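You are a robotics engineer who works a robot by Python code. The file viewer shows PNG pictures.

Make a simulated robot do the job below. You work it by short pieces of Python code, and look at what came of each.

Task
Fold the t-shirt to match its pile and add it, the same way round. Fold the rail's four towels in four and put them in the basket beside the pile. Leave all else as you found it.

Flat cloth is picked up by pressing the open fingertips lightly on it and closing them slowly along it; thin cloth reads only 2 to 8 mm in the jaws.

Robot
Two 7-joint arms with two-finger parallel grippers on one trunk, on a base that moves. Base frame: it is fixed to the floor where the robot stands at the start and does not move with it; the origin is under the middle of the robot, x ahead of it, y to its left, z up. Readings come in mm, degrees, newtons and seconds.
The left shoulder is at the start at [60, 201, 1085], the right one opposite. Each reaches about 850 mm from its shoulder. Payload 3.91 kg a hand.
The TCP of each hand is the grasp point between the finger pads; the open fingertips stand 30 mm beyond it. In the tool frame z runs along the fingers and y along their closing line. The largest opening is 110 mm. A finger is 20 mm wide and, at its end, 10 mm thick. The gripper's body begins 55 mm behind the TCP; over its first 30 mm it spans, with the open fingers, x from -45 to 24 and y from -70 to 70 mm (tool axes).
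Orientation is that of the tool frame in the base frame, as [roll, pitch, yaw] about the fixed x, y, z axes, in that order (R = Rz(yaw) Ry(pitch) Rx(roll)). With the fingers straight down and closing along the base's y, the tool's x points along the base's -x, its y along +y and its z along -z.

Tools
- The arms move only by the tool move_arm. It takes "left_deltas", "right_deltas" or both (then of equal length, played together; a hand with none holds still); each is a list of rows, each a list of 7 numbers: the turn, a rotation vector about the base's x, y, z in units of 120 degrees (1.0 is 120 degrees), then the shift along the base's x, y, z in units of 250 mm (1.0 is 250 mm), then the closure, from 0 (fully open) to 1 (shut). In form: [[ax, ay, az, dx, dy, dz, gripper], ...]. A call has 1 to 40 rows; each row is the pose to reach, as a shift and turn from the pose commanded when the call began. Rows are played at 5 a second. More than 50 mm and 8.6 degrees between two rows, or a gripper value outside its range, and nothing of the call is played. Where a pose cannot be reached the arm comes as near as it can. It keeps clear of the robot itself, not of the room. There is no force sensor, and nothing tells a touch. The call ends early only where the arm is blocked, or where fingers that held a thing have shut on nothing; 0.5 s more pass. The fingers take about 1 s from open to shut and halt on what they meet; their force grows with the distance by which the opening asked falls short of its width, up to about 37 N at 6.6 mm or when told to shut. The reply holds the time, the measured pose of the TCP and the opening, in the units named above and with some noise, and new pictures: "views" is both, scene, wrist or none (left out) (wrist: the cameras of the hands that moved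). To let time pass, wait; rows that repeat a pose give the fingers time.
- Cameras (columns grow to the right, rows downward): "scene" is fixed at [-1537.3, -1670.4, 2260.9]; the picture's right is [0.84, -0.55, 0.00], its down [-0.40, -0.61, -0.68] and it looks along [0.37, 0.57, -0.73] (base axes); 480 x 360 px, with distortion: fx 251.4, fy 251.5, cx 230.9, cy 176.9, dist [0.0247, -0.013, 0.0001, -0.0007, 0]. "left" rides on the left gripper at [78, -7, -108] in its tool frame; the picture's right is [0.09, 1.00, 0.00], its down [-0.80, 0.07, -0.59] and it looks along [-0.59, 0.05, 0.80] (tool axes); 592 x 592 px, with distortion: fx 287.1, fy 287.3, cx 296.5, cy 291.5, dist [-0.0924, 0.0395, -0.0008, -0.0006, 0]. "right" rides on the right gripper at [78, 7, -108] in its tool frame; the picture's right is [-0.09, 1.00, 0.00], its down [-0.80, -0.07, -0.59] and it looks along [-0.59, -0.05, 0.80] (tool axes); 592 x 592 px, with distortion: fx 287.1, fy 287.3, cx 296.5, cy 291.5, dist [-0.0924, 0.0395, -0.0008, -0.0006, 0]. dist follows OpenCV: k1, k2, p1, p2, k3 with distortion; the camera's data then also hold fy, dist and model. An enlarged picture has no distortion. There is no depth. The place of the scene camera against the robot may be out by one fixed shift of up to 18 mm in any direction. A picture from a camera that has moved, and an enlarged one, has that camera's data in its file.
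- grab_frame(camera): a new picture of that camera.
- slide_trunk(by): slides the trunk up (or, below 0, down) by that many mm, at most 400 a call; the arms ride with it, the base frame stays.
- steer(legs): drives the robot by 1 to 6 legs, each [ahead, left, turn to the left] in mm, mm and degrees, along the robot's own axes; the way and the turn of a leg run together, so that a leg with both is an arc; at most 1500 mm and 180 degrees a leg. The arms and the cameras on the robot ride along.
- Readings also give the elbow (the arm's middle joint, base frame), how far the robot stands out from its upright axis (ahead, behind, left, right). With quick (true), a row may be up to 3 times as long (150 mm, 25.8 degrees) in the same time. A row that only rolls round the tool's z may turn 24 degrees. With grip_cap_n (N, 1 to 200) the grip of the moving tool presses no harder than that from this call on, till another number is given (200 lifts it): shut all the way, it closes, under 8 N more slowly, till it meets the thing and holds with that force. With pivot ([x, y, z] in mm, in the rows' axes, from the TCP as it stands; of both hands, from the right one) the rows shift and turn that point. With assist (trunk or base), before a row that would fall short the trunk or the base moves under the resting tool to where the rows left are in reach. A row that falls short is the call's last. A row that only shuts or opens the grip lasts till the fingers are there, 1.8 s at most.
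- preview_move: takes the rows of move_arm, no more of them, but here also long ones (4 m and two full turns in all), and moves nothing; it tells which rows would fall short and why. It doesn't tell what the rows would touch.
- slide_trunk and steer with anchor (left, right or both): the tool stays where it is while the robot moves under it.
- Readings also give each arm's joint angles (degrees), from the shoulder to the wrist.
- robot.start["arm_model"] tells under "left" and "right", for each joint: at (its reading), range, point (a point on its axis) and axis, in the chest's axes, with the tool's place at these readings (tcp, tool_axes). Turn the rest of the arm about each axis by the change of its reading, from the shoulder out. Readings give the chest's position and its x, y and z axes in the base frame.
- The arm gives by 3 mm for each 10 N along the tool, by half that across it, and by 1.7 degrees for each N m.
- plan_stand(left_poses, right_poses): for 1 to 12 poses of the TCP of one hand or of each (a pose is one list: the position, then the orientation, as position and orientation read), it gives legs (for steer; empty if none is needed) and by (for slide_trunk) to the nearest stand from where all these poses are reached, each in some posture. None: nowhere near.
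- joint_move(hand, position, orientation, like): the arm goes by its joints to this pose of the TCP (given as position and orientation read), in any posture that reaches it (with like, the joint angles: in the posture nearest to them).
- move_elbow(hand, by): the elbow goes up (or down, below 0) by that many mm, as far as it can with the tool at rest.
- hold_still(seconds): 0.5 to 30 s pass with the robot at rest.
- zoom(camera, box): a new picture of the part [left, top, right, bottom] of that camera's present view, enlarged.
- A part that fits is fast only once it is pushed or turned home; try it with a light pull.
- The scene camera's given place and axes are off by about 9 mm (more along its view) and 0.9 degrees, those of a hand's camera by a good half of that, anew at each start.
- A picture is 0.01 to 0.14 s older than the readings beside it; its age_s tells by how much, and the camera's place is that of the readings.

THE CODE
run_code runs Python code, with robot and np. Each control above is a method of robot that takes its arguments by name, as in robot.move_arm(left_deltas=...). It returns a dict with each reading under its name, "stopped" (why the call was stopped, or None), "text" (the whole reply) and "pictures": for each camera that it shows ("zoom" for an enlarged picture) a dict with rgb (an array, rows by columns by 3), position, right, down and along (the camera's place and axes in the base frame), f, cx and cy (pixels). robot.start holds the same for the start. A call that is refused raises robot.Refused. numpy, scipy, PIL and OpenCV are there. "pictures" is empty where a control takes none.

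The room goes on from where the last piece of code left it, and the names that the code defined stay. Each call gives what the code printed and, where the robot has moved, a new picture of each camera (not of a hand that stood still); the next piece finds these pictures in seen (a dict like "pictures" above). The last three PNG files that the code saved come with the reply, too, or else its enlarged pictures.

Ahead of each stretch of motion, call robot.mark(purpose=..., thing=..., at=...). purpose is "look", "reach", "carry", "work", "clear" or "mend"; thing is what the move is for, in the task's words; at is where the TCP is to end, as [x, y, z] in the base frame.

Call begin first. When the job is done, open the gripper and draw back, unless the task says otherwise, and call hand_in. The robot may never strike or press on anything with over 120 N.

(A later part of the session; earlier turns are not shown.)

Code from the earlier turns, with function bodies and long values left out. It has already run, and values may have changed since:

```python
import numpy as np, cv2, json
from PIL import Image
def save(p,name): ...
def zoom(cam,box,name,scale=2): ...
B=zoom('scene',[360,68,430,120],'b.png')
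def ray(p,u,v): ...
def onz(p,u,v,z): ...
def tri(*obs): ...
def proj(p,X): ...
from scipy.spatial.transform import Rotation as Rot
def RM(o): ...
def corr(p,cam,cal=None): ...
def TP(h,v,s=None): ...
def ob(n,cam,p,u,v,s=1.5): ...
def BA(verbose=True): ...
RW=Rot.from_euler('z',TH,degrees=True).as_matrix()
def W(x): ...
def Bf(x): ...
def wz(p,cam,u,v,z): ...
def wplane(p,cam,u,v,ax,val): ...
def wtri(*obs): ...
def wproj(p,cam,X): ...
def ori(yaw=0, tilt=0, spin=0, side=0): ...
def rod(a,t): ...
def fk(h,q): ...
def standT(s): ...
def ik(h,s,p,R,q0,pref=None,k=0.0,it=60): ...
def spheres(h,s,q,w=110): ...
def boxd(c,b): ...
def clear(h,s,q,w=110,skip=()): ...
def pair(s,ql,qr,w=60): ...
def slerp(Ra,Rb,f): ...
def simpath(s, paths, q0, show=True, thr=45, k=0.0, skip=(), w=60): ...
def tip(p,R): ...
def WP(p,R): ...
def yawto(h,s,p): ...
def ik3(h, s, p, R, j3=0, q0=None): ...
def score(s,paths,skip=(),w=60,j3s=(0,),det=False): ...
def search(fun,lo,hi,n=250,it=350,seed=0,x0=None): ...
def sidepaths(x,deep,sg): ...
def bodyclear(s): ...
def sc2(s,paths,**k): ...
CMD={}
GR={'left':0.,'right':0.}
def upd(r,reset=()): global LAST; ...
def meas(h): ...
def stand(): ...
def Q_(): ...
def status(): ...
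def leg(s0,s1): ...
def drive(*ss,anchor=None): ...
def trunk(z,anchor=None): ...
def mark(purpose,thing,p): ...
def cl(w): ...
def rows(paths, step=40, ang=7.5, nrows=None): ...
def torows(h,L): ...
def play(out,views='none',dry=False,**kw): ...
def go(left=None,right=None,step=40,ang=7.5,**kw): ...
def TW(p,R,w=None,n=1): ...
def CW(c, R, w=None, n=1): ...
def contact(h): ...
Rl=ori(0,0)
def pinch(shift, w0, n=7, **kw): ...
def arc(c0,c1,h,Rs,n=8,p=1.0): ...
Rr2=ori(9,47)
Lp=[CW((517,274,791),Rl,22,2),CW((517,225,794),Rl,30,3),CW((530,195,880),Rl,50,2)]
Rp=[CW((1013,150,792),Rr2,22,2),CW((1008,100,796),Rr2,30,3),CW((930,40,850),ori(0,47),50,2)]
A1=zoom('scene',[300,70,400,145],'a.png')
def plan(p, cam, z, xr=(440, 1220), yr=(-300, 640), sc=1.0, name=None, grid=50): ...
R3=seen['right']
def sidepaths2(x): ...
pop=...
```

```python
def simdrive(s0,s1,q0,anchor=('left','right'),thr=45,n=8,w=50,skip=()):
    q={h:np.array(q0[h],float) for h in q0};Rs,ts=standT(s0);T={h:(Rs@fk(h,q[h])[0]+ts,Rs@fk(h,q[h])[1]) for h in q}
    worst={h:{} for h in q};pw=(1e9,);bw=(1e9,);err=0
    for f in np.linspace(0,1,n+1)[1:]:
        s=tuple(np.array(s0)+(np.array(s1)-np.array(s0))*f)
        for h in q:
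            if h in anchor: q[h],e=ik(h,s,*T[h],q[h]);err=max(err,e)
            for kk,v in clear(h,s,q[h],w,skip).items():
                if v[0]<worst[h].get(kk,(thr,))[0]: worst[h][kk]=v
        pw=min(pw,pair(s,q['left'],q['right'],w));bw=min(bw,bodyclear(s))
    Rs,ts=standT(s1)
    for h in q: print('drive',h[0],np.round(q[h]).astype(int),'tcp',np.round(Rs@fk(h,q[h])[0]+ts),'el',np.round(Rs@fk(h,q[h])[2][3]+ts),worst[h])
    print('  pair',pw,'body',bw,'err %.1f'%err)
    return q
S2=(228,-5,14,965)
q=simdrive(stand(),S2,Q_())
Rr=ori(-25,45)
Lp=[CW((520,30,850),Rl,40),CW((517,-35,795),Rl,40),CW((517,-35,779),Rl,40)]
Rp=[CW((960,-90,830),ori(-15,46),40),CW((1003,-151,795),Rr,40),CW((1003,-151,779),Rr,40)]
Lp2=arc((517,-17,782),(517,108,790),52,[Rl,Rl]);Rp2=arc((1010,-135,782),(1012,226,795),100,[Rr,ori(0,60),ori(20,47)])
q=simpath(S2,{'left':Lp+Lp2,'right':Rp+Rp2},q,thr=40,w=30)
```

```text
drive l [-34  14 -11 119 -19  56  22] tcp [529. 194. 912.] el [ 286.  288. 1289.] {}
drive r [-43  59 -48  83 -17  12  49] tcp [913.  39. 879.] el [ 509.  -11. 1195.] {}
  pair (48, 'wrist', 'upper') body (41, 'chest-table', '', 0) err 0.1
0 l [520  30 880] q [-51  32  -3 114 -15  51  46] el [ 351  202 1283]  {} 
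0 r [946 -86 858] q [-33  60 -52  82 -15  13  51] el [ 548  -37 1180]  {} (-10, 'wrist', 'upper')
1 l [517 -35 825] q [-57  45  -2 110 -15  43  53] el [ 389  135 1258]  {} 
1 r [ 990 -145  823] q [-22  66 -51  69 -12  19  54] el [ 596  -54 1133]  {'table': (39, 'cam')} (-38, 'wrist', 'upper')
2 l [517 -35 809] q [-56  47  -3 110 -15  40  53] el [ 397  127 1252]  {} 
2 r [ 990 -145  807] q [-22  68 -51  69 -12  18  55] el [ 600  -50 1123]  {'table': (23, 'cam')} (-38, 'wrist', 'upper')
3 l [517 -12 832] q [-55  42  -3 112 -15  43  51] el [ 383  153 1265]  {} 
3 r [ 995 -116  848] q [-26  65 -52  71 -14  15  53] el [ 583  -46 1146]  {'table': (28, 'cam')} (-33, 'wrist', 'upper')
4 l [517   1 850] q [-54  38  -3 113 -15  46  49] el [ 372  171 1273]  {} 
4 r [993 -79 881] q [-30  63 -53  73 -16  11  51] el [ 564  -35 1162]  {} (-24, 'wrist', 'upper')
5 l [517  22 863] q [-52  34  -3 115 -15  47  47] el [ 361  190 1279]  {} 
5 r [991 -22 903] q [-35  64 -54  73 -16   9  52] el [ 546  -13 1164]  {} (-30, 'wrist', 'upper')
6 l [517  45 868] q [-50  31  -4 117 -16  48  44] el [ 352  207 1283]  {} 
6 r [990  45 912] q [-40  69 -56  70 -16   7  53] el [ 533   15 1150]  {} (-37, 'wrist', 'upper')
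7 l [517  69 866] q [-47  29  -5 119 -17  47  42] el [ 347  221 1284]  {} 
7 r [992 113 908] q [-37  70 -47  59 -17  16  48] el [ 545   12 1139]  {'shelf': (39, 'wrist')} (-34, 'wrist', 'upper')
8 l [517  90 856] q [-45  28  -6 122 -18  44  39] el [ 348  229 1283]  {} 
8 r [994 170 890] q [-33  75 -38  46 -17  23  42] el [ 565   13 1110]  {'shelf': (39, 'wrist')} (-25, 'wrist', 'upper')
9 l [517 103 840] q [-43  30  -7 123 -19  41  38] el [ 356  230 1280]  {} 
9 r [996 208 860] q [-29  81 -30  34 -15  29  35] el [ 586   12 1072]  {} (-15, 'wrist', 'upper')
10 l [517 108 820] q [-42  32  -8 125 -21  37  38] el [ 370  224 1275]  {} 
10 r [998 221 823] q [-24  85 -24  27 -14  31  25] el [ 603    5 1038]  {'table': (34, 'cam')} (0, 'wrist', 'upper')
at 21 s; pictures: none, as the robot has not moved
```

```python
def simjoint(s,h,q,qt,thr=45,w=50):
    worst={};pw=(1e9,);Rs,ts=standT(s);zmin=1e9
    for f in np.linspace(0,1,13):
        qq=dict(q);qq[h]=q[h]+(qt-q[h])*f
        for kk,v in clear(h,s,qq[h],w).items():
            if v[0]<worst.get(kk,(thr,))[0]: worst[kk]=v
        pw=min(pw,pair(s,qq['left'],qq['right'],w));x,R,_,_=fk(h,qq[h]);zmin=min(zmin,(Rs@(x+R[:,2]*30)+ts)[2])
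    print('joint',h,np.round(qt).astype(int),worst,pw,'min tip z %.0f'%zmin);return qq
def jmove(h,p,R,like):
    r=robot.joint_move(hand=h,position=Bf(p).tolist(),orientation=Rot.from_matrix(RW@R).as_euler('xyz',degrees=True).tolist(),like=[float(v) for v in like])
    upd(r,(h,));return r
q=simdrive(stand(),S2,Q_())
hov=CW((975,-135,835),ori(-22,45),40)
for j3 in (-10,10):
    qt,e=ik3('right',S2,hov[0],hov[1],j3);q2=simjoint(S2,'right',q,qt)
    q3=simpath(S2,{'left':Lp[:2]+Lp2[1::2],'right':[hov,Rp[1]]+Rp2[1::2]},q2,thr=40,w=30)
```

```text
drive l [-34  14 -11 119 -19  56  22] tcp [529. 194. 912.] el [ 286.  288. 1289.] {}
drive r [-43  59 -48  83 -17  12  49] tcp [913.  39. 879.] el [ 509.  -11. 1195.] {}
  pair (48, 'wrist', 'upper') body (41, 'chest-table', '', 0) err 0.1
joint right [ -6  49 -10  77 -74  35  89] {} (87, 'wrist', 'fore') min tip z 817
0 l [520  30 880] q [-51  32  -3 114 -15  51  46] el [ 351  202 1283]  {} 
0 r [ 962 -130  863] q [ -6  49 -10  77 -74  35  89] el [ 590 -174 1185]  {} 
1 l [517 -35 825] q [-57  45  -2 110 -15  43  53] el [ 389  135 1258]  {} 
1 r [ 990 -145  823] q [ -3  56 -11  69 -74  35  89] el [ 618 -167 1148]  {'table': (39, 'cam')} (28, 'wrist', 'upper')
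2 l [517   1 850] q [-54  38  -3 113 -15  46  49] el [ 372  171 1273]  {} 
2 r [993 -79 881] q [-10  52 -13  73 -84  29  93] el [ 594 -147 1177]  {} (31, 'wrist', 'upper')
3 l [517  45 868] q [-50  31  -4 117 -16  48  44] el [ 352  207 1283]  {} 
3 r [990  45 912] q [-20  57 -13  70 -93  27  99] el [ 584  -96 1174]  {} 
4 l [517  90 856] q [-45  28  -6 122 -18  44  39] el [ 348  229 1283]  {} 
4 r [994 170 890] q [-19  70   3  46 -73  34  65] el [ 612  -58 1107]  {} 
5 l [517 108 820] q [-42  32  -8 125 -21  37  38] el [ 370  224 1275]  {} 
5 r [998 221 823] q [-15  85  16  27 -64  37  38] el [ 631  -36 1025]  {'table': (34, 'cam')} 
joint right [  6  49  10  77 -88  45  91] {} (87, 'wrist', 'fore') min tip z 789
0 l [520  30 880] q [-51  32  -3 114 -15  51  46] el [ 351  202 1283]  {} 
0 r [ 962 -130  863] q [  6  49  10  77 -88  45  91] el [ 602 -222 1167]  {} 
1 l [517 -35 825] q [-57  45  -2 110 -15  43  53] el [ 389  135 1258]  {} 
1 r [ 990 -145  823] q [  7  56   9  69 -88  44  91] el [ 627 -214 1131]  {'table': (39, 'cam')} 
2 l [517   1 850] q [-54  38  -3 113 -15  46  49] el [ 372  171 1273]  {} 
2 r [993 -79 881] q [  2  52   9  73 -97  39  93] el [ 610 -199 1159]  {} 
3 l [517  45 868] q [-50  31  -4 117 -16  48  44] el [ 352  207 1283]  {} 
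3 r [990  45 912] q [  -7   56   10   70 -106   38   96] el [ 611 -147 1154]  {} 
4 l [517  90 856] q [-45  28  -6 122 -18  44  39] el [ 348  229 1283]  {} 
4 r [994 170 890] q [-13  71  19  46 -88  40  67] el [ 629  -81 1091]  {} 
5 l [517 108 820] q [-42  32  -8 125 -21  37  38] el [ 370  224 1275]  {} 
5 r [998 221 823] q [-13  86  29  27 -77  40  40] el [ 638  -47 1014]  {'table': (34, 'cam')}
at 21 s; pictures: none, as the robot has not moved
```

```python
mark('reach','t-shirt right sleeve and hem corner',(962,-130,880))
r=drive(S2,anchor='both');status()
hov=CW((970,-132,850),ori(-24,45),40)
qt,e=ik3('right',stand(),hov[0],hov[1],-3);q2=simjoint(stand(),'right',Q_(),qt)
```

```text
t 26.5 stand [227.1  -5.1  14.1 964.5]
  left tcp [527.6 197.  910.3] tip [527.6 196.9 880.3] d [0. 0. 0.] ang 0.0 w 50.3 q [-34  14 -11 119 -19  56  21] el [ 283.  289. 1288.] {}
  right tcp [913.2  45.3 877.5] tip [935.2  45.2 857.1] d [0. 0. 0.] ang 0.0 w 50.0 q [-44  60 -49  83 -13  12  46] el [ 507.   -3. 1192.] {}
joint right [ -4  47  -3  77 -77  42  89] {'shelf': (35, 'wrist')} (83, 'wrist', 'fore') min tip z 812
at 26 s; pictures: scene, right, left
```

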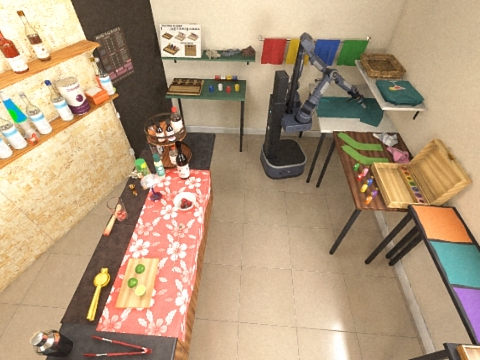

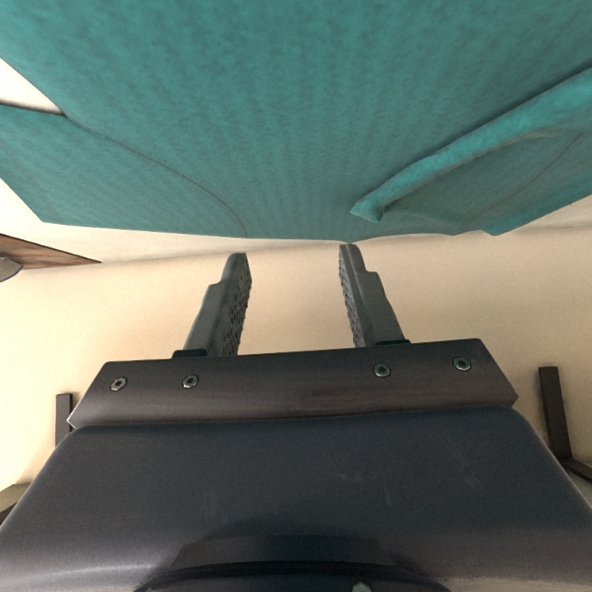

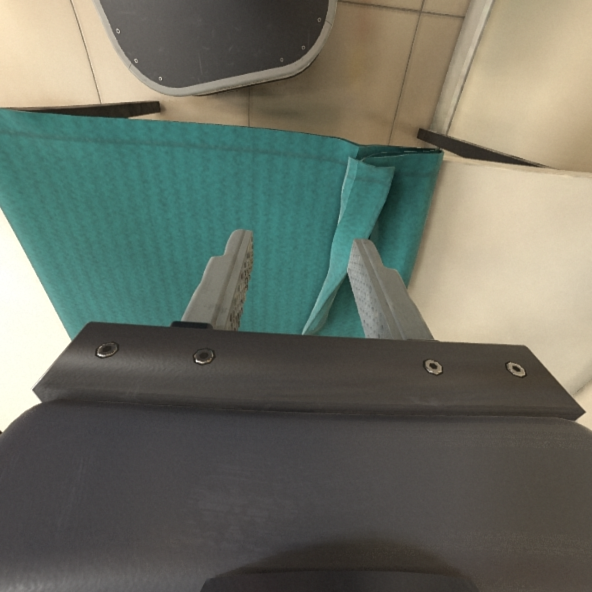

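```python
hov=CW((965,-130,845),ori(-24,45),40)
qt,e=ik3('right',stand(),hov[0],hov[1],-10);q2=simjoint(stand(),'right',Q_(),qt)
r=jmove('right',hov[0],hov[1],qt);GR['right']=cl(50);status()
```

```text
joint right [ -8  47 -10  78 -74  38  90] {'shelf': (41, 'wrist')} (83, 'wrist', 'fore') min tip z 818
t 28.4 stand [227.1  -5.1  14.1 964.6]
  left tcp [527.8 196.3 910.4] tip [527.7 196.2 880.4] d [ 0.2 -0.7  0.1] ang 0.1 w 50.3 q [-34  14 -11 119 -19  56  21] el [ 283.  289. 1289.] {}
  right tcp [ 952.5 -123.6  873.8] tip [ 971.7 -132.3  852.5] d [0. 0. 0.] ang 0.0 w 50.0 q [ -9  47 -12  79 -72  38  90] el [ 581. -167. 1195.] {'shelf': (39, 'wrist')}
at 28 s; pictures: scene, right
```

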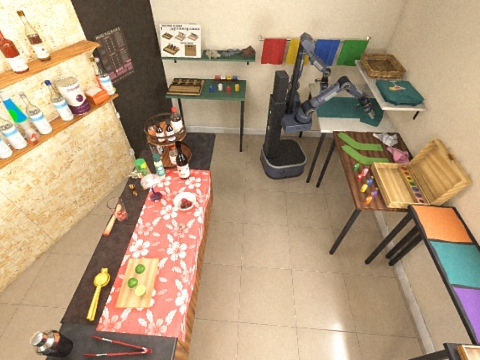

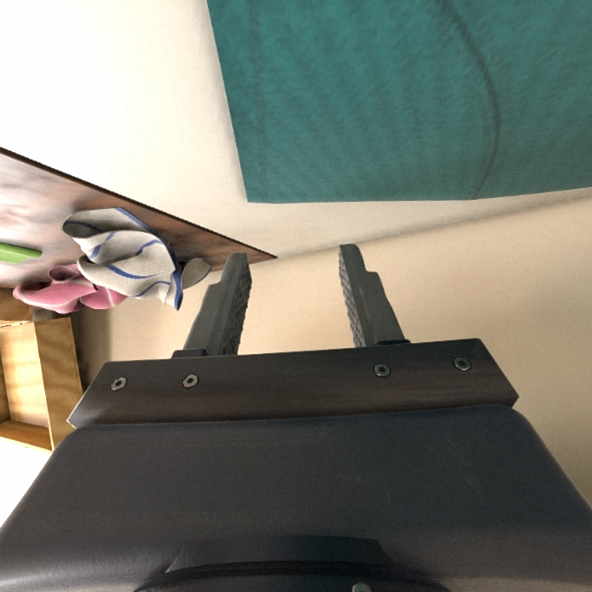

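```python
p=seen['right'];c2=wz(p,'right',248,202,781);c1=wz(p,'right',207,0,781);print(c2,c1,wz(p,'right',475,199,781))
e=(c1-c2)/np.linalg.norm(c1-c2);nrm=np.array([e[1],-e[0],0]);nrm*=np.sign(nrm[1]);gc=c2+35*e+27*nrm;print(e,gc)
Rr=ori(-28,45)
Lp=[CW((520,20,850),Rl,42),CW((515,-36,792),Rl,40),CW((515,-36,779),Rl,40,2)]
Rp=[CW((985,-145,815),Rr,42),CW((gc[0],gc[1],792),Rr,40),CW((gc[0],gc[1],779),Rr,40,2)]
q=simpath(stand(),{'left':Lp,'right':Rp},Q_(),thr=40,w=40)
mark('reach','t-shirt right sleeve and hem corner',Rp[-1][0])
r=go(Lp,Rp);status();print(contact('left'),contact('right'))
```

```text
[1014.4 -193.   781. ] [ 888.8 -115.2  781. ] [1122.5  -19.1  781. ]
[-0.9  0.5  0. ] [ 998.9 -151.6  781. ]
0 l [520  20 880] q [-52  33  -2 113 -15  51  47] el [ 353  196 1281]  {} 
0 r [ 973 -138  843] q [ -7  53 -12  72 -72  38  91] el [ 604 -159 1166]  {} 
1 l [515 -36 822] q [-57  45  -2 110 -15  43  53] el [ 389  133 1257]  {} 
1 r [ 986 -145  820] q [ -5  57 -13  69 -72  36  91] el [ 617 -158 1146]  {'table': (36, 'cam')} (22, 'wrist', 'upper')
2 l [515 -36 809] q [-56  47  -2 110 -15  40  54] el [ 395  127 1252]  {} 
2 r [ 986 -145  807] q [ -4  58 -13  69 -73  35  93] el [ 621 -154 1139]  {'table': (23, 'cam')} (22, 'wrist', 'upper')
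t 30.7 stand [227.1  -5.1  14.1 965. ]
  left tcp [514.9 -38.  812. ] tip [515.  -37.9 782. ] d [-0.1 -2.   3. ] ang 0.3 w 40.3 q [-57  47  -2 110 -16  41  54] el [ 393.  127. 1254.] {}
  right tcp [ 986.1 -145.1  809.7] tip [1004.9 -155.1  788.6] d [-0.3 -0.1  2.4] ang 0.3 w 40.0 q [ -5  58 -15  70 -73  35  94] el [ 619. -151. 1144.] {'table': (27, 'cam')}
[515.  -37.9 782. ] [ 998.7 -151.8  781.5]
at 31 s; pictures: scene, right, left
```

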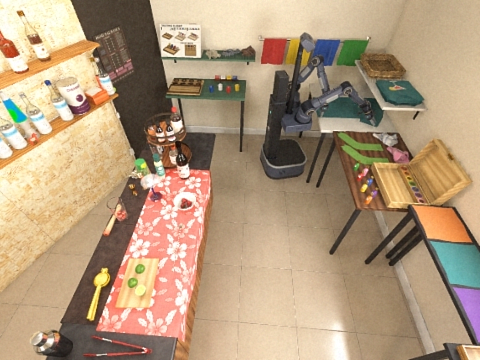

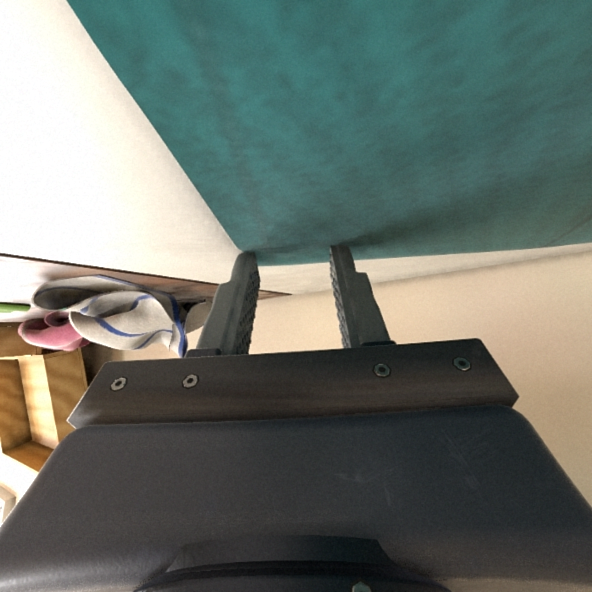

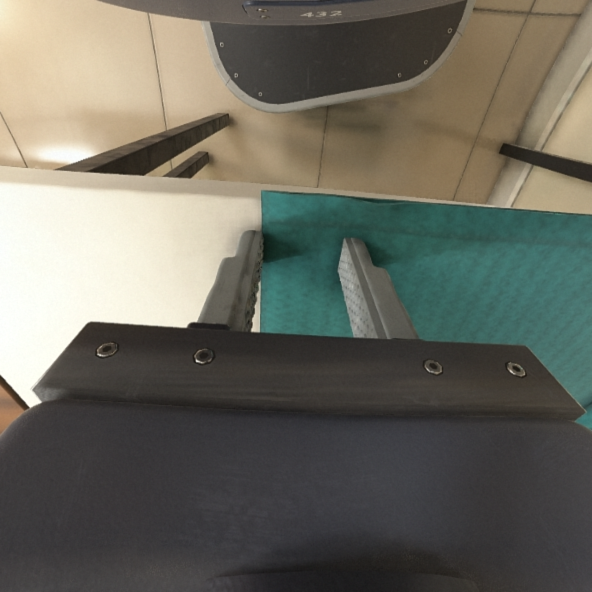

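```python
mark('work','t-shirt right side',CMD['right'][0]+20*Rr[:,1])
r=pinch({'left':24*Rl[:,1],'right':20*Rr[:,1]},40,n=6);status();print(contact('left'),contact('right'))
```

```text
t 33.1 stand [227.1  -5.1  14.1 964.7]
  left tcp [515.7 -17.3 812.2] tip [515.8 -17.4 782.2] d [ 0.7 -2.9  3.2] ang 0.2 w 3.7 q [-55  45  -3 113 -16  40  52] el [ 391.  141. 1257.] {}
  right tcp [ 994.5 -130.2  809.5] tip [1013.3 -140.3  788.4] d [-0.4 -1.1  2.2] ang 0.4 w 4.4 q [ -6  60 -13  66 -71  37  92] el [ 624. -144. 1135.] {'table': (27, 'cam')}
[515.8 -17.4 782.2] [1007.  -137.   781.3]
at 33 s; pictures: scene, right, left
```

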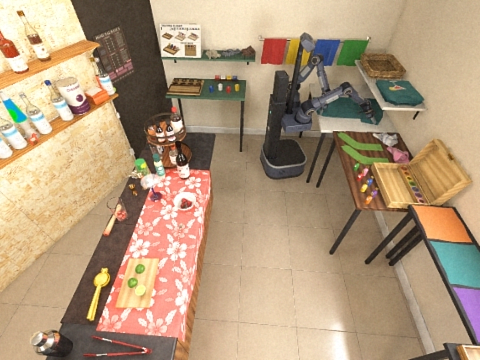

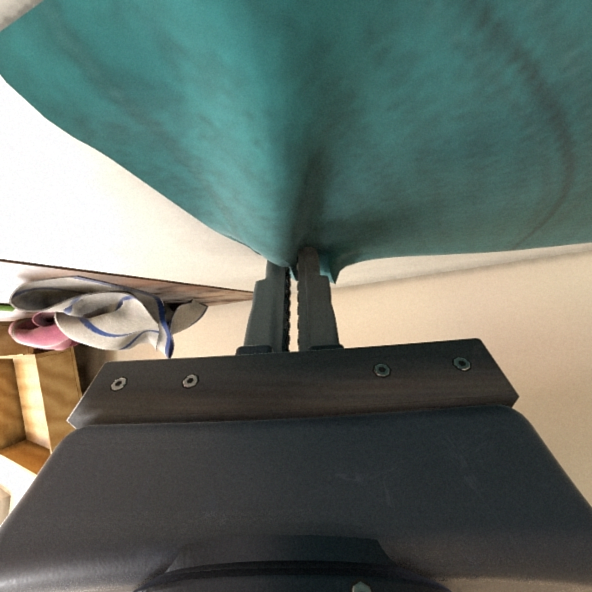

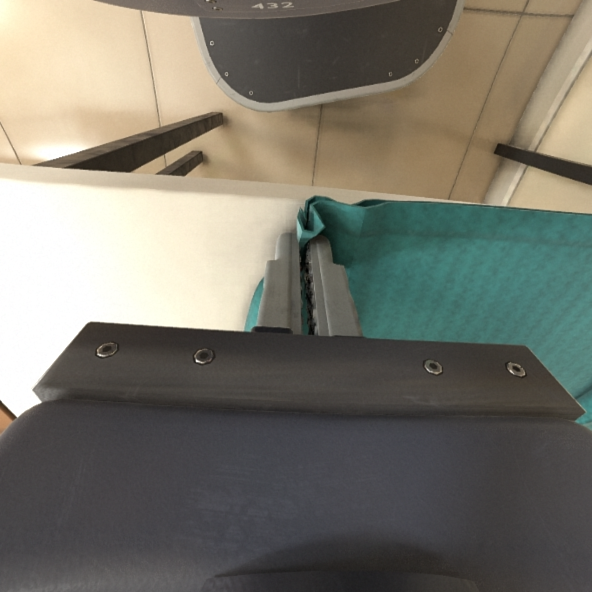

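```python
cL=contact('left');cR=contact('right')
Lp=arc(cL,(516,85,790),38,[Rl,Rl]);Rp=arc(cR,(1007,240,797),100,[Rr,ori(0,60),ori(24,48)])
q=simpath(stand(),{'left':Lp,'right':Rp},Q_(),thr=35,w=5)
r=go(Lp,Rp,dry=True)
```

```text
0 l [516 -13 827] q [-54  43  -2 112 -16  42  52] el [ 385  151 1263]  {} 
0 r [ 992 -117  847] q [ -8  55 -15  71 -76  32  92] el [ 606 -148 1161]  {'table': (31, 'cam')} (34, 'wrist', 'upper')
1 l [516  -2 840] q [-54  40  -2 113 -16  44  50] el [ 377  165 1269]  {} 
1 r [990 -78 880] q [-13  53 -16  74 -81  29  94] el [ 591 -137 1178]  {} 
2 l [516  14 850] q [-52  37  -3 115 -16  45  48] el [ 369  180 1274]  {} 
2 r [988 -19 903] q [-18  53 -16  73 -86  27  97] el [ 581 -116 1183]  {} 
3 l [516  34 854] q [-50  34  -3 117 -16  45  46] el [ 362  195 1278]  {} 
3 r [986  51 913] q [-22  57 -16  70 -91  26 100] el [ 578  -86 1175]  {} 
4 l [516  53 853] q [-48  32  -4 119 -17  45  44] el [ 359  207 1279]  {} 
4 r [987 122 909] q [-21  63  -7  59 -79  30  81] el [ 592  -71 1149]  {} 
5 l [516  70 846] q [-46  32  -5 121 -18  43  43] el [ 359  214 1279]  {} 
5 r [989 181 891] q [-20  70   2  46 -72  33  65] el [ 608  -53 1109]  {} 
6 l [516  81 834] q [-45  32  -6 122 -19  40  42] el [ 365  215 1277]  {} 
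6 r [991 221 861] q [-18  79  10  35 -66  34  49] el [ 621  -38 1064]  {} 
7 l [516  85 820] q [-44  34  -6 123 -20  37  42] el [ 374  211 1273]  {} 
7 r [993 234 825] q [-15  85  17  27 -62  34  34] el [ 630  -36 1026]  {'table': (33, 'cam')} 
16 rows: every row is in reach
at 35 s; pictures: scene
```

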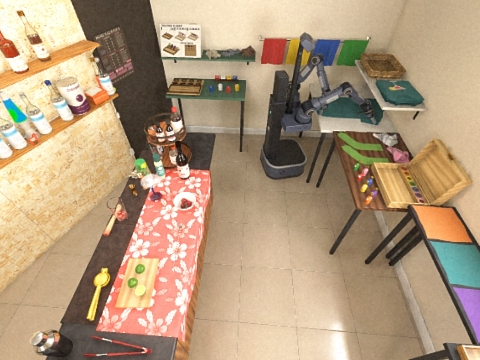

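```python
mark('work','t-shirt right side',Rp[-1][0])
r=go(Lp,Rp);status()
A1=zoom('scene',[300,70,400,145],'a.png');plan(A1,'scene',785,name='p.png');
```

```text
t 38.8 stand [227.1  -5.1  14.1 964. ]
  left tcp [515.8  83.9 819.9] tip [515.8  84.  789.9] d [-0.2 -1.1 -0.1] ang 0.1 w 3.3 q [-45  34  -6 123 -20  38  42] el [ 371.  209. 1273.] {}
  right tcp [993.  233.7 824.1] tip [1013.3  242.9  804.1] d [ 0.2  0.  -0.4] ang 0.4 w 4.4 q [-15  83  15  30 -61  33  36] el [ 631.  -39. 1034.] {'table': (34, 'cam')}
at 39 s; pictures: scene, right, left, a.png, p.png
```

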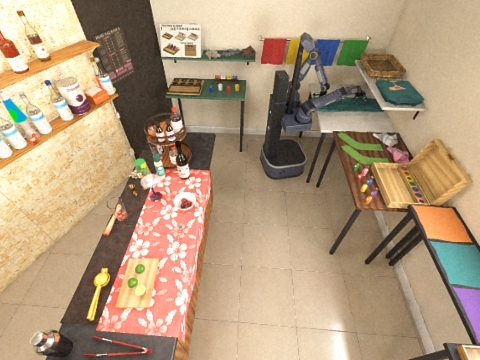

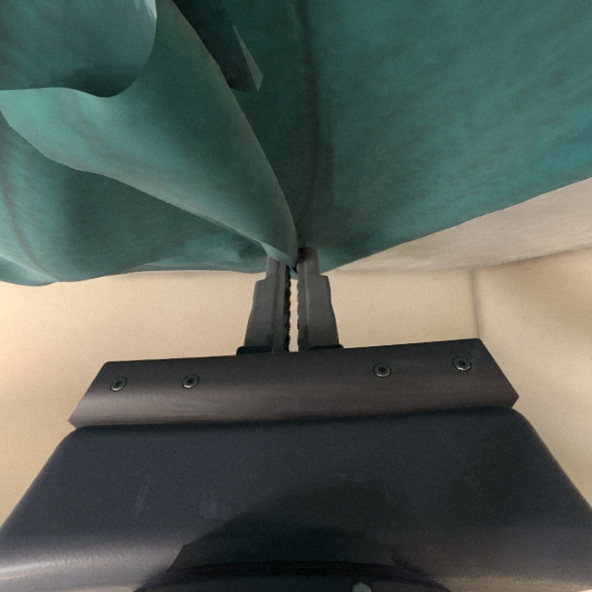

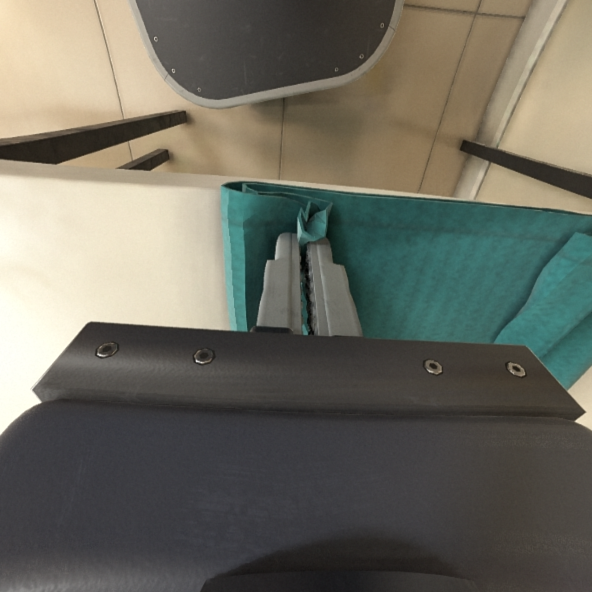

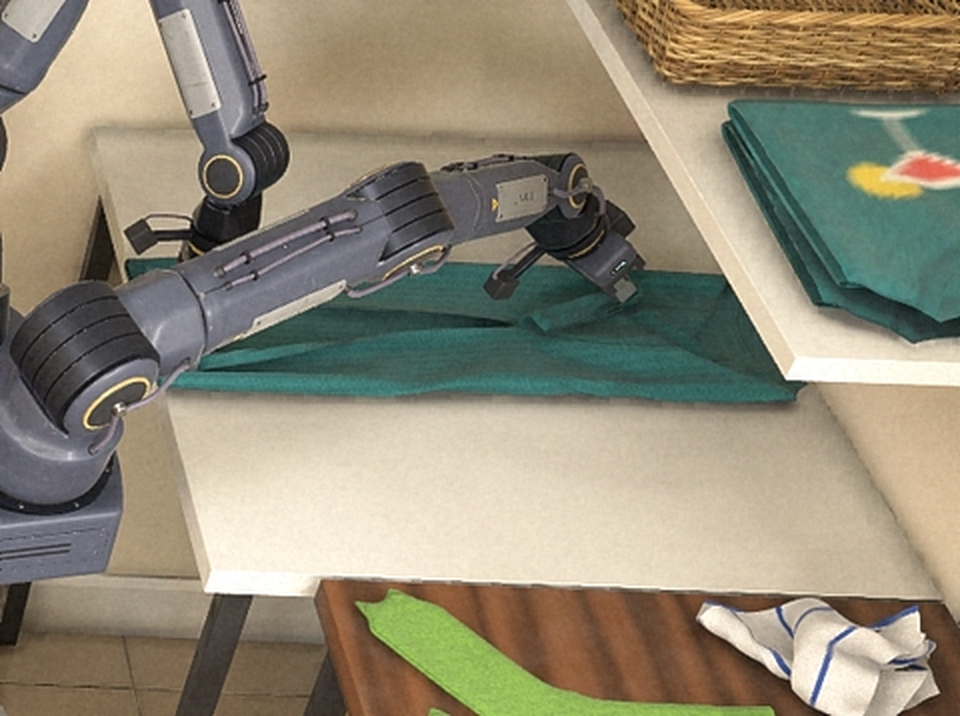

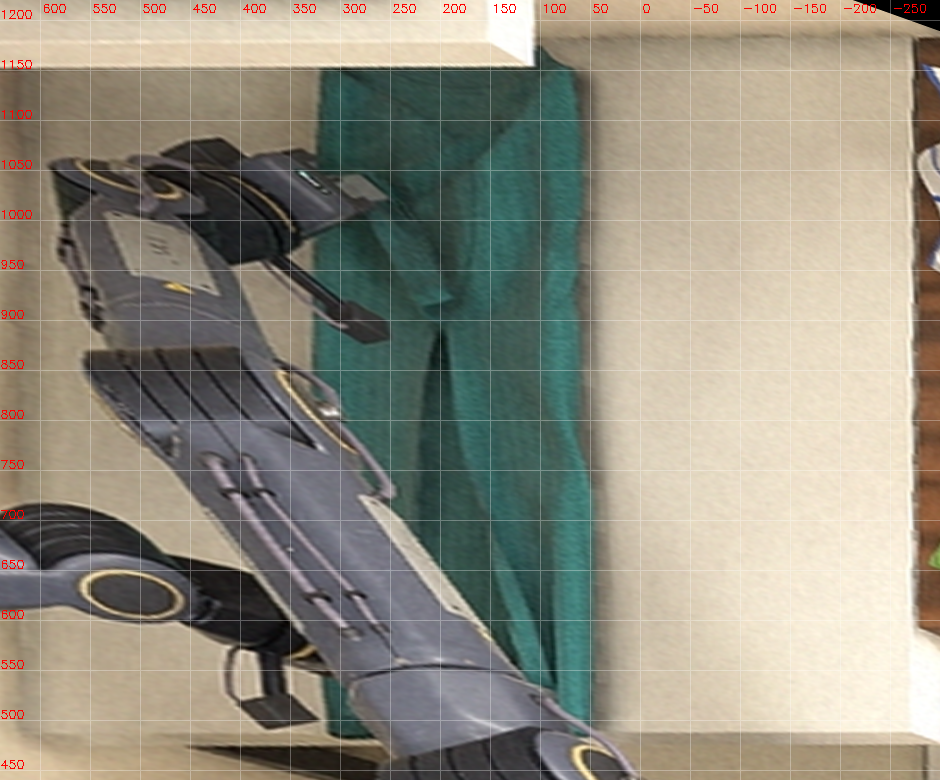

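```python
def shp(x):
    s=(x[0],187,0,x[1]);t=x[2]
    D=[((1145,789),t),((1100,835),t+15),((1040,900),t+30)]
    return s,{'left':[WP((p[0],187+115,p[1]),ori(-x[3],tt)) for p,tt in D],'right':[WP((p[0],187-115,p[1]),ori(x[3],tt)) for p,tt in D]}
for x in ([285,965,47,8],[330,1060,45,8],[345,1060,45,8],[320,1060,45,8]):
    print(x,bodyclear(shp(x)[0]));print(score(*shp(x),j3s=(0,),det=True))
for j4 in (2,10,15,20,30): 
    P=fk('left',[0,80,0,j4,0,0,0])[2];print(j4,np.linalg.norm(P[5]-P[1]))
```

```text
[285, 965, 47, 8] (18, 'chest-table', '', 0)
0 0 left [ -5  81   0  25 -24  29   4] {'table': (20, 'cam'), 'wallX': (53, 'fing')}
0 0 right [ -5  81   0  25 -24  29   4] {'table': (20, 'cam'), 'wallX': (53, 'fing')}
  pair (89, 'body', 'body')
0 1 left [  -5   64    0   63 -138   10  120] {'table': (23, 'cam')}
0 1 right [  -5   64    0   63 -138   10  120] {'table': (23, 'cam')}
  pair (95, 'body', 'body')
(-123.81549664890655, 'reach', 'left', 2)
[330, 1060, 45, 8] (10, 'chest-table', '', 0)
0 0 left [ -2  81   0  43 -43  15  24] {'shelf': (15, 'fore'), 'table': (26, 'cam'), 'wallX': (52, 'fing'), 'basket': (32, 'fore')}
0 0 right [ -2  81   0  43 -43  15  24] {'shelf': (15, 'fore'), 'table': (26, 'cam'), 'wallX': (52, 'fing'), 'basket': (42, 'fore'), 'pile': (55, 'fore')}
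  pair (89, 'body', 'body')
(-102.01823166281069, 'reach', 'left', 1)
[345, 1060, 45, 8] (10, 'chest-table', '', 0)
0 0 left [ -2  78   0  50 -55  13  36] {'shelf': (2, 'fore'), 'table': (26, 'cam'), 'wallX': (52, 'fing'), 'basket': (19, 'fore')}
0 0 right [ -2  78   0  50 -54  13  36] {'shelf': (2, 'fore'), 'table': (26, 'cam'), 'wallX': (52, 'fing'), 'basket': (32, 'fore'), 'pile': (45, 'fore')}
  pair (89, 'body', 'body')
(-105.95657968464114, 'reach', 'left', 1)
[320, 1060, 45, 8] (10, 'chest-table', '', 0)
0 0 left [ -2  83   0  38 -37  17  17] {'shelf': (24, 'fore'), 'table': (26, 'cam'), 'wallX': (52, 'fing'), 'basket': (41, 'fore')}
0 0 right [ -2  83   0  38 -37  17  17] {'shelf': (24, 'fore'), 'table': (26, 'cam'), 'wallX': (52, 'fing'), 'basket': (48, 'fore')}
  pair (89, 'body', 'body')
(-105.29338334481709, 'reach', 'left', 1)
2 649.9412761768638
10 647.5754812628062
15 644.4959743839821
20 640.1916628096327
30 627.9438938182899
at 39 s; pictures: none, as the robot has not moved
```

```python
Rr2=CMD['right'][1]
Lp=[CW((516,85,791),Rl,22,2),CW((516,130,794),Rl,30,3),CW((620,230,880),ori(0,20),44,2)]
Rp=[CW((1007,240,797),Rr2,22,2),CW((1003,275,801),Rr2,30,3),CW((940,150,860),ori(15,46),44,2)]
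q=simpath(stand(),{'left':Lp,'right':Rp},Q_(),thr=35,w=30)
S3=(275,187,0,965)
qa=simdrive(stand(),S3,q,anchor=('right',))
qa=simdrive(stand(),S3,q,anchor=())
```

```text
0 l [516  85 821] q [-44  34  -6 123 -20  38  41] el [ 373  212 1273]  {} 
0 r [993 234 825] q [-16  84  16  27 -61  34  34] el [ 629  -35 1026]  {'table': (33, 'cam')} 
1 l [516 130 824] q [-38  30  -8 126 -22  38  35] el [ 360  240 1276]  {} 
1 r [989 269 829] q [-21  94  21   7 -57  42  24] el [610   8 981]  {'table': (34, 'cam')} 
2 l [619 230 912] q [-28  17 -13 116 -27  36  20] el [ 302  291 1284]  {} 
2 r [926 146 888] q [-19  58   3  67 -69  31  65] el [ 589  -95 1165]  {} 
drive l [-28  17 -13 116 -27  36  20] tcp [712. 320. 913.] el [ 419.  456. 1285.] {'towels': (22, 'upper'), 'rail': (32, 'upper')}
drive r [-15  46   2  87 -76  17  62] tcp [926. 146. 888.] el [ 569.  -33. 1208.] {}
  pair (97, 'body', 'wrist') body (28, 'chest-table', '', 0) err 0.0
drive l [-28  17 -13 116 -27  36  20] tcp [712. 320. 913.] el [ 419.  456. 1285.] {'towels': (22, 'upper'), 'rail': (32, 'upper')}
drive r [-19  58   3  67 -69  31  65] tcp [990. 164. 889.] el [ 604.   11. 1166.] {'shelf': (22, 'wrist'), 'basket': (40, 'wrist')}
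  pair (106, 'body', 'fore') body (28, 'chest-table', '', 0) err 0.0
at 39 s; pictures: none, as the robot has not moved
```

```python
def pre(wp,s0,s1):
    # pose to take now (at s0) so that it becomes wp at s1
    Ra,ta=standT(s0);Rb,tb=standT(s1);M=Ra@Rb.T
    return (M@(np.array(wp[0])-tb)+ta,M@wp[1],*wp[2:])
hl=CW((930,302,850),ori(-8,46),44,2);hr=CW((930,72,850),ori(8,46),44,2)
Lp=[CW((516,85,791),Rl,22,2),CW((516,130,794),Rl,30,3),CW((600,190,870),ori(0,15),44,2),pre(hl,stand(),S3)]
Rp=[CW((1007,240,797),Rr2,22,2),CW((998,268,801),ori(28,49),30,3),CW((965,200,850),ori(25,48),44,2),pre(hr,stand(),S3)]
q=simpath(stand(),{'left':Lp,'right':Rp},Q_(),thr=35,w=30)
qa=simdrive(stand(),S3,q,anchor=())
Lq=[CW((1120,302,815),ori(-8,46),44),CW((1138,302,783),ori(-8,46),44),CW((1138,282,783),ori(-8,46),0),CW((1115,282,825),ori(-8,50)),CW((1060,282,870),ori(-8,58)),CW((980,282,910),ori(-8,62)),CW((900,282,920),ori(-8,55))]
def mir(L,yc=187):
    M=np.diag([1.,-1,1]);return [(M@(np.array(w[0])-[0,yc,0])+[0,yc,0],M@w[1]@M,*w[2:]) for w in L]
qb=simpath(S3,{'left':Lq,'right':mir(Lq)},qa,thr=45,w=30)
```

```text
0 l [516  85 821] q [-44  34  -6 123 -20  38  41] el [ 373  212 1273]  {} 
0 r [993 234 825] q [-16  84  16  27 -61  34  34] el [ 629  -35 1026]  {'table': (33, 'cam')} 
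1 l [516 130 824] q [-38  30  -8 126 -22  38  35] el [ 360  240 1276]  {} 
1 r [984 260 828] q [-17  87  18  24 -59  34  29] el [ 625  -24 1018]  {'table': (33, 'cam')} 
2 l [602 190 902] q [-33  19 -11 117 -26  40  26] el [ 313  277 1285]  {} 
2 r [951 193 878] q [-16  66   9  55 -65  28  47] el [ 613  -84 1124]  {} 
3 l [820 264 877] q [-29  45 -27  94 -36   2  36] el [ 443  231 1229]  {} 
3 r [877  37 877] q [-18  42 -12  94 -84  10  76] el [ 546 -151 1224]  {} 
drive l [-29  45 -27  94 -36   2  36] tcp [916. 304. 878.] el [ 542.  363. 1230.] {}
drive r [-18  42 -12  94 -84  10  76] tcp [916.  70. 878.] el [ 549.  -33. 1225.] {}
  pair (87, 'body', 'body') body (28, 'chest-table', '', 0) err 0.0
0 l [1106  304  843] q [ -4  77   7  29 -34  33   9] el [ 661  392 1048]  {'shelf': (30, 'fore')} 
0 r [1106   70  843] q [  0  78  25  29 -55  36  14] el [ 664  -37 1034]  {'shelf': (34, 'fore')} 
1 l [1124  304  811] q [ -4  88  11  11 -32  38   1] el [671 371 986]  {'table': (24, 'cam')} 
1 r [1124   70  811] q [ -2  88  29  11 -52  39   3] el [671  -5 980]  {'table': (24, 'cam')} 
2 l [1124  284  811] q [ -6  91  11   5 -32  41   1] el [670 353 972]  {'table': (24, 'cam')} 
2 r [1124   90  811] q [ -5  91  30   6 -52  41   3] el [670  17 970]  {'table': (24, 'cam')} 
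3 l [1099  284  852] q [ -7  73   3  38 -37  25  17] el [ 654  386 1072]  {'table': (29, 'cam'), 'shelf': (42, 'fore')} 
3 r [1099   90  852] q [ -2  74  20  38 -60  29  25] el [ 658  -36 1057]  {'table': (29, 'cam')} 
4 l [1040  285  894] q [-21  59 -23  67 -40   1  39] el [ 604  350 1164]  {'shelf': (30, 'fore')} 
4 r [1040   89  894] q [-18  58 -17  67 -78   4  74] el [ 606    9 1164]  {'shelf': (32, 'fore')} 
5 l [958 285 933] q [-41  52 -46  91 -30 -14  42] el [ 534  294 1221]  {'shelf': (34, 'fore')} 
5 r [958  89 933] q [-48  60 -59  91 -46 -20  69] el [ 528  131 1201]  {'shelf': (35, 'fore')} (41, 'upper', 'upper')
6 l [881 285 945] q [-50  41 -47 104 -32  -7  40] el [ 476  318 1263]  {} 
6 r [881  89 945] q [-55  46 -56 104 -58 -12  71] el [ 471   92 1255]  {}
at 39 s; pictures: none, as the robot has not moved
```

```python
S3=(286,187,0,965)
mark('clear','t-shirt right side',Rp[-1][0])
r=go(Lp,Rp);status()
A1=zoom('scene',[300,70,400,145],'a.png')
```

```text
t 48.2 stand [227.1  -5.1  14.1 964.4]
  left tcp [819.6 263.2 876.1] tip [841.  265.4 855.2] d [-0.2 -1.2 -0.9] ang 0.2 w 44.4 q [-29  45 -27  94 -36   2  35] el [ 441.  230. 1231.] {}
  right tcp [876.5  36.8 876.3] tip [896.5  45.  855.4] d [-0.3 -0.6 -0.7] ang 0.1 w 44.4 q [-17  41  -9  95 -88  11  79] el [ 548. -159. 1225.] {}
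at 48 s; pictures: scene, right, left, a.png
```

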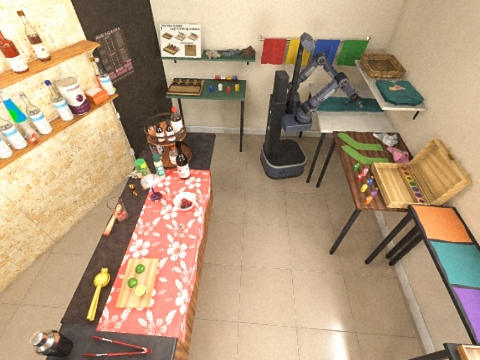

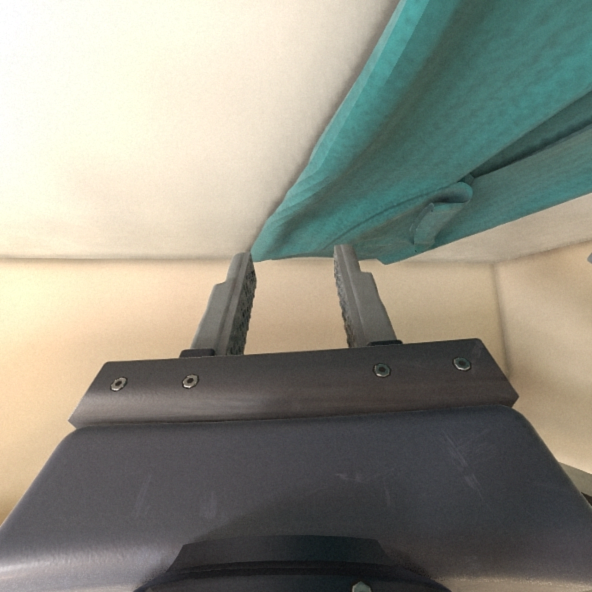

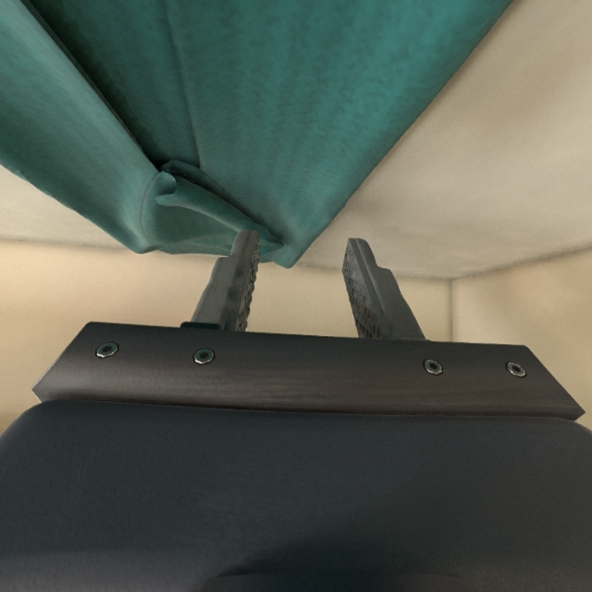

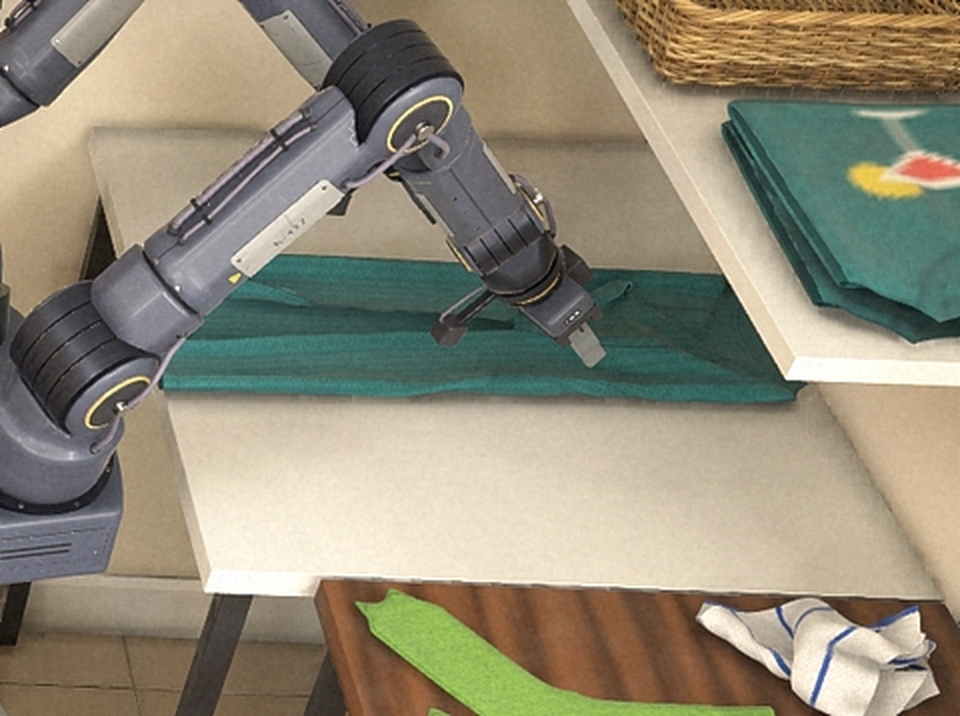

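```python
qa=simdrive(stand(),S3,Q_(),anchor=())
mark('reach','t-shirt shoulders',(927,70,878))
r=drive(S3);status()
A1=zoom('scene',[300,70,400,145],'a.png')
a=plan(seen['left'],'left',786,xr=(850,1220),yr=(0,400),sc=1.5);b=plan(seen['right'],'right',786,xr=(850,1220),yr=(0,400),sc=1.5)
Image.fromarray(np.hstack([a,b])).save('p.png')
```

```text
drive l [-29  45 -27  94 -36   2  35] tcp [924. 300. 879.] el [ 551.  362. 1231.] {}
drive r [-17  41  -9  95 -88  11  79] tcp [923.  66. 879.] el [ 558.  -41. 1226.] {}
  pair (87, 'body', 'body') body (17, 'chest-table', '', 0) err 0.0
t 50.1 stand [286.8 186.4   0.  964.4]
  left tcp [928.2 297.5 875.9] tip [949.5 294.3 855. ] d [0. 0. 0.] ang 0.0 w 44.4 q [-29  45 -27  94 -36   2  35] el [ 553.  360. 1230.] {}
  right tcp [926.5  64.  876.2] tip [947.9  66.8 855.3] d [0. 0. 0.] ang 0.0 w 44.4 q [-16  41  -9  95 -88  11  79] el [ 559.  -44. 1225.] {}
at 50 s; pictures: scene, right, left, a.png, p.png
```

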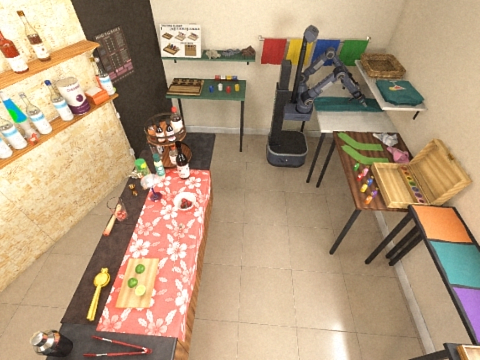

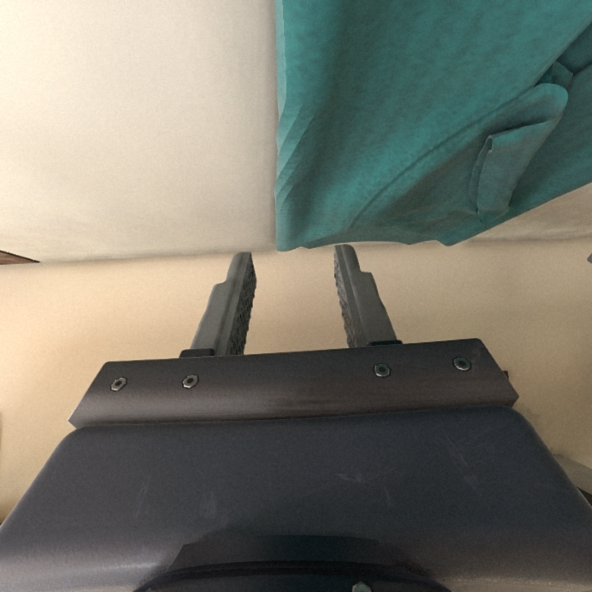

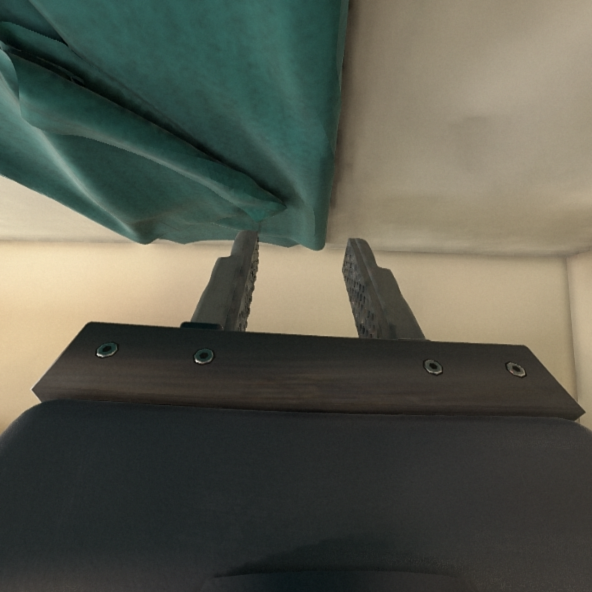

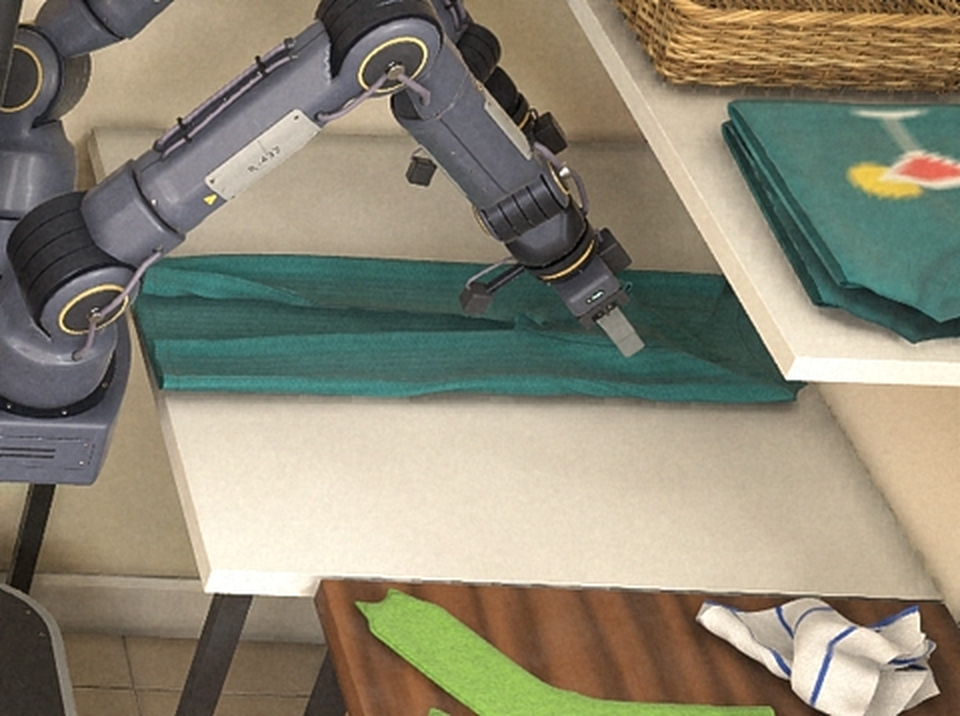

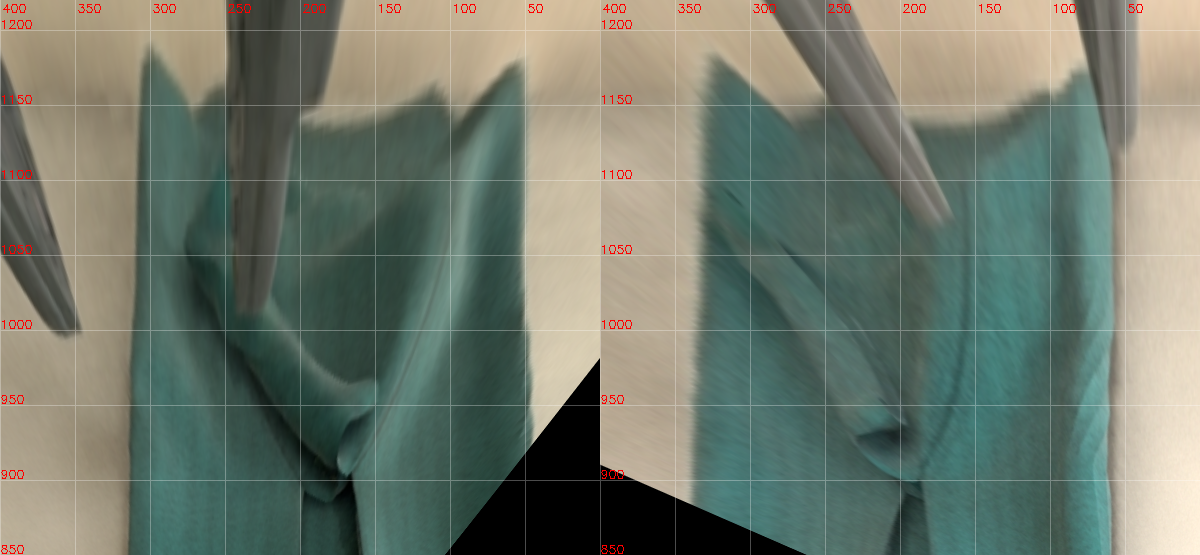

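```python
L4=seen['left'];R4=seen['right']
print('left corner',wtri((L4,'left',321,249),(R4,'right',447,245)))
print('right corner',wtri((L4,'left',145,243),(R4,'right',283,250)))
for z in (783,790): print(z,[wz(L4,'left',u,v,z) for u,v in((327,240),(335,150),(347,20))],[wz(R4,'right',u,v,z) for u,v in((276,240),(275,190),(278,100),(275,20))])
a=zoom('left',[110,150,350,290],'a.png',1.6);b=zoom('right',[250,130,520,290],'b.png',1.6)
```

```text
left corner (array([1156.2,  301.3,  790.5]), [0.1, 0.1])
right corner (array([1143.3,   70.1,  792.5]), [0.1, 0.1])
783 [array([1142.2,  308.3,  783. ]), array([967.1, 310.2, 783. ]), array([890.5, 311.2, 783. ])] [array([1130.2,   61.7,  783. ]), array([1002.1,   60.4,  783. ]), array([911. ,  61.7, 783. ]), array([874.7,  60.3, 783. ])]
790 [array([1121.4,  308.2,  790. ]), array([957.1, 309.9, 790. ]), array([885.2, 310.9, 790. ])] [array([1108.2,   61.2,  790. ]), array([988.5,  60. , 790. ]), array([903.3,  61.3, 790. ]), array([869.3,  59.9, 790. ])]
at 50 s; pictures: a.png, b.png
```

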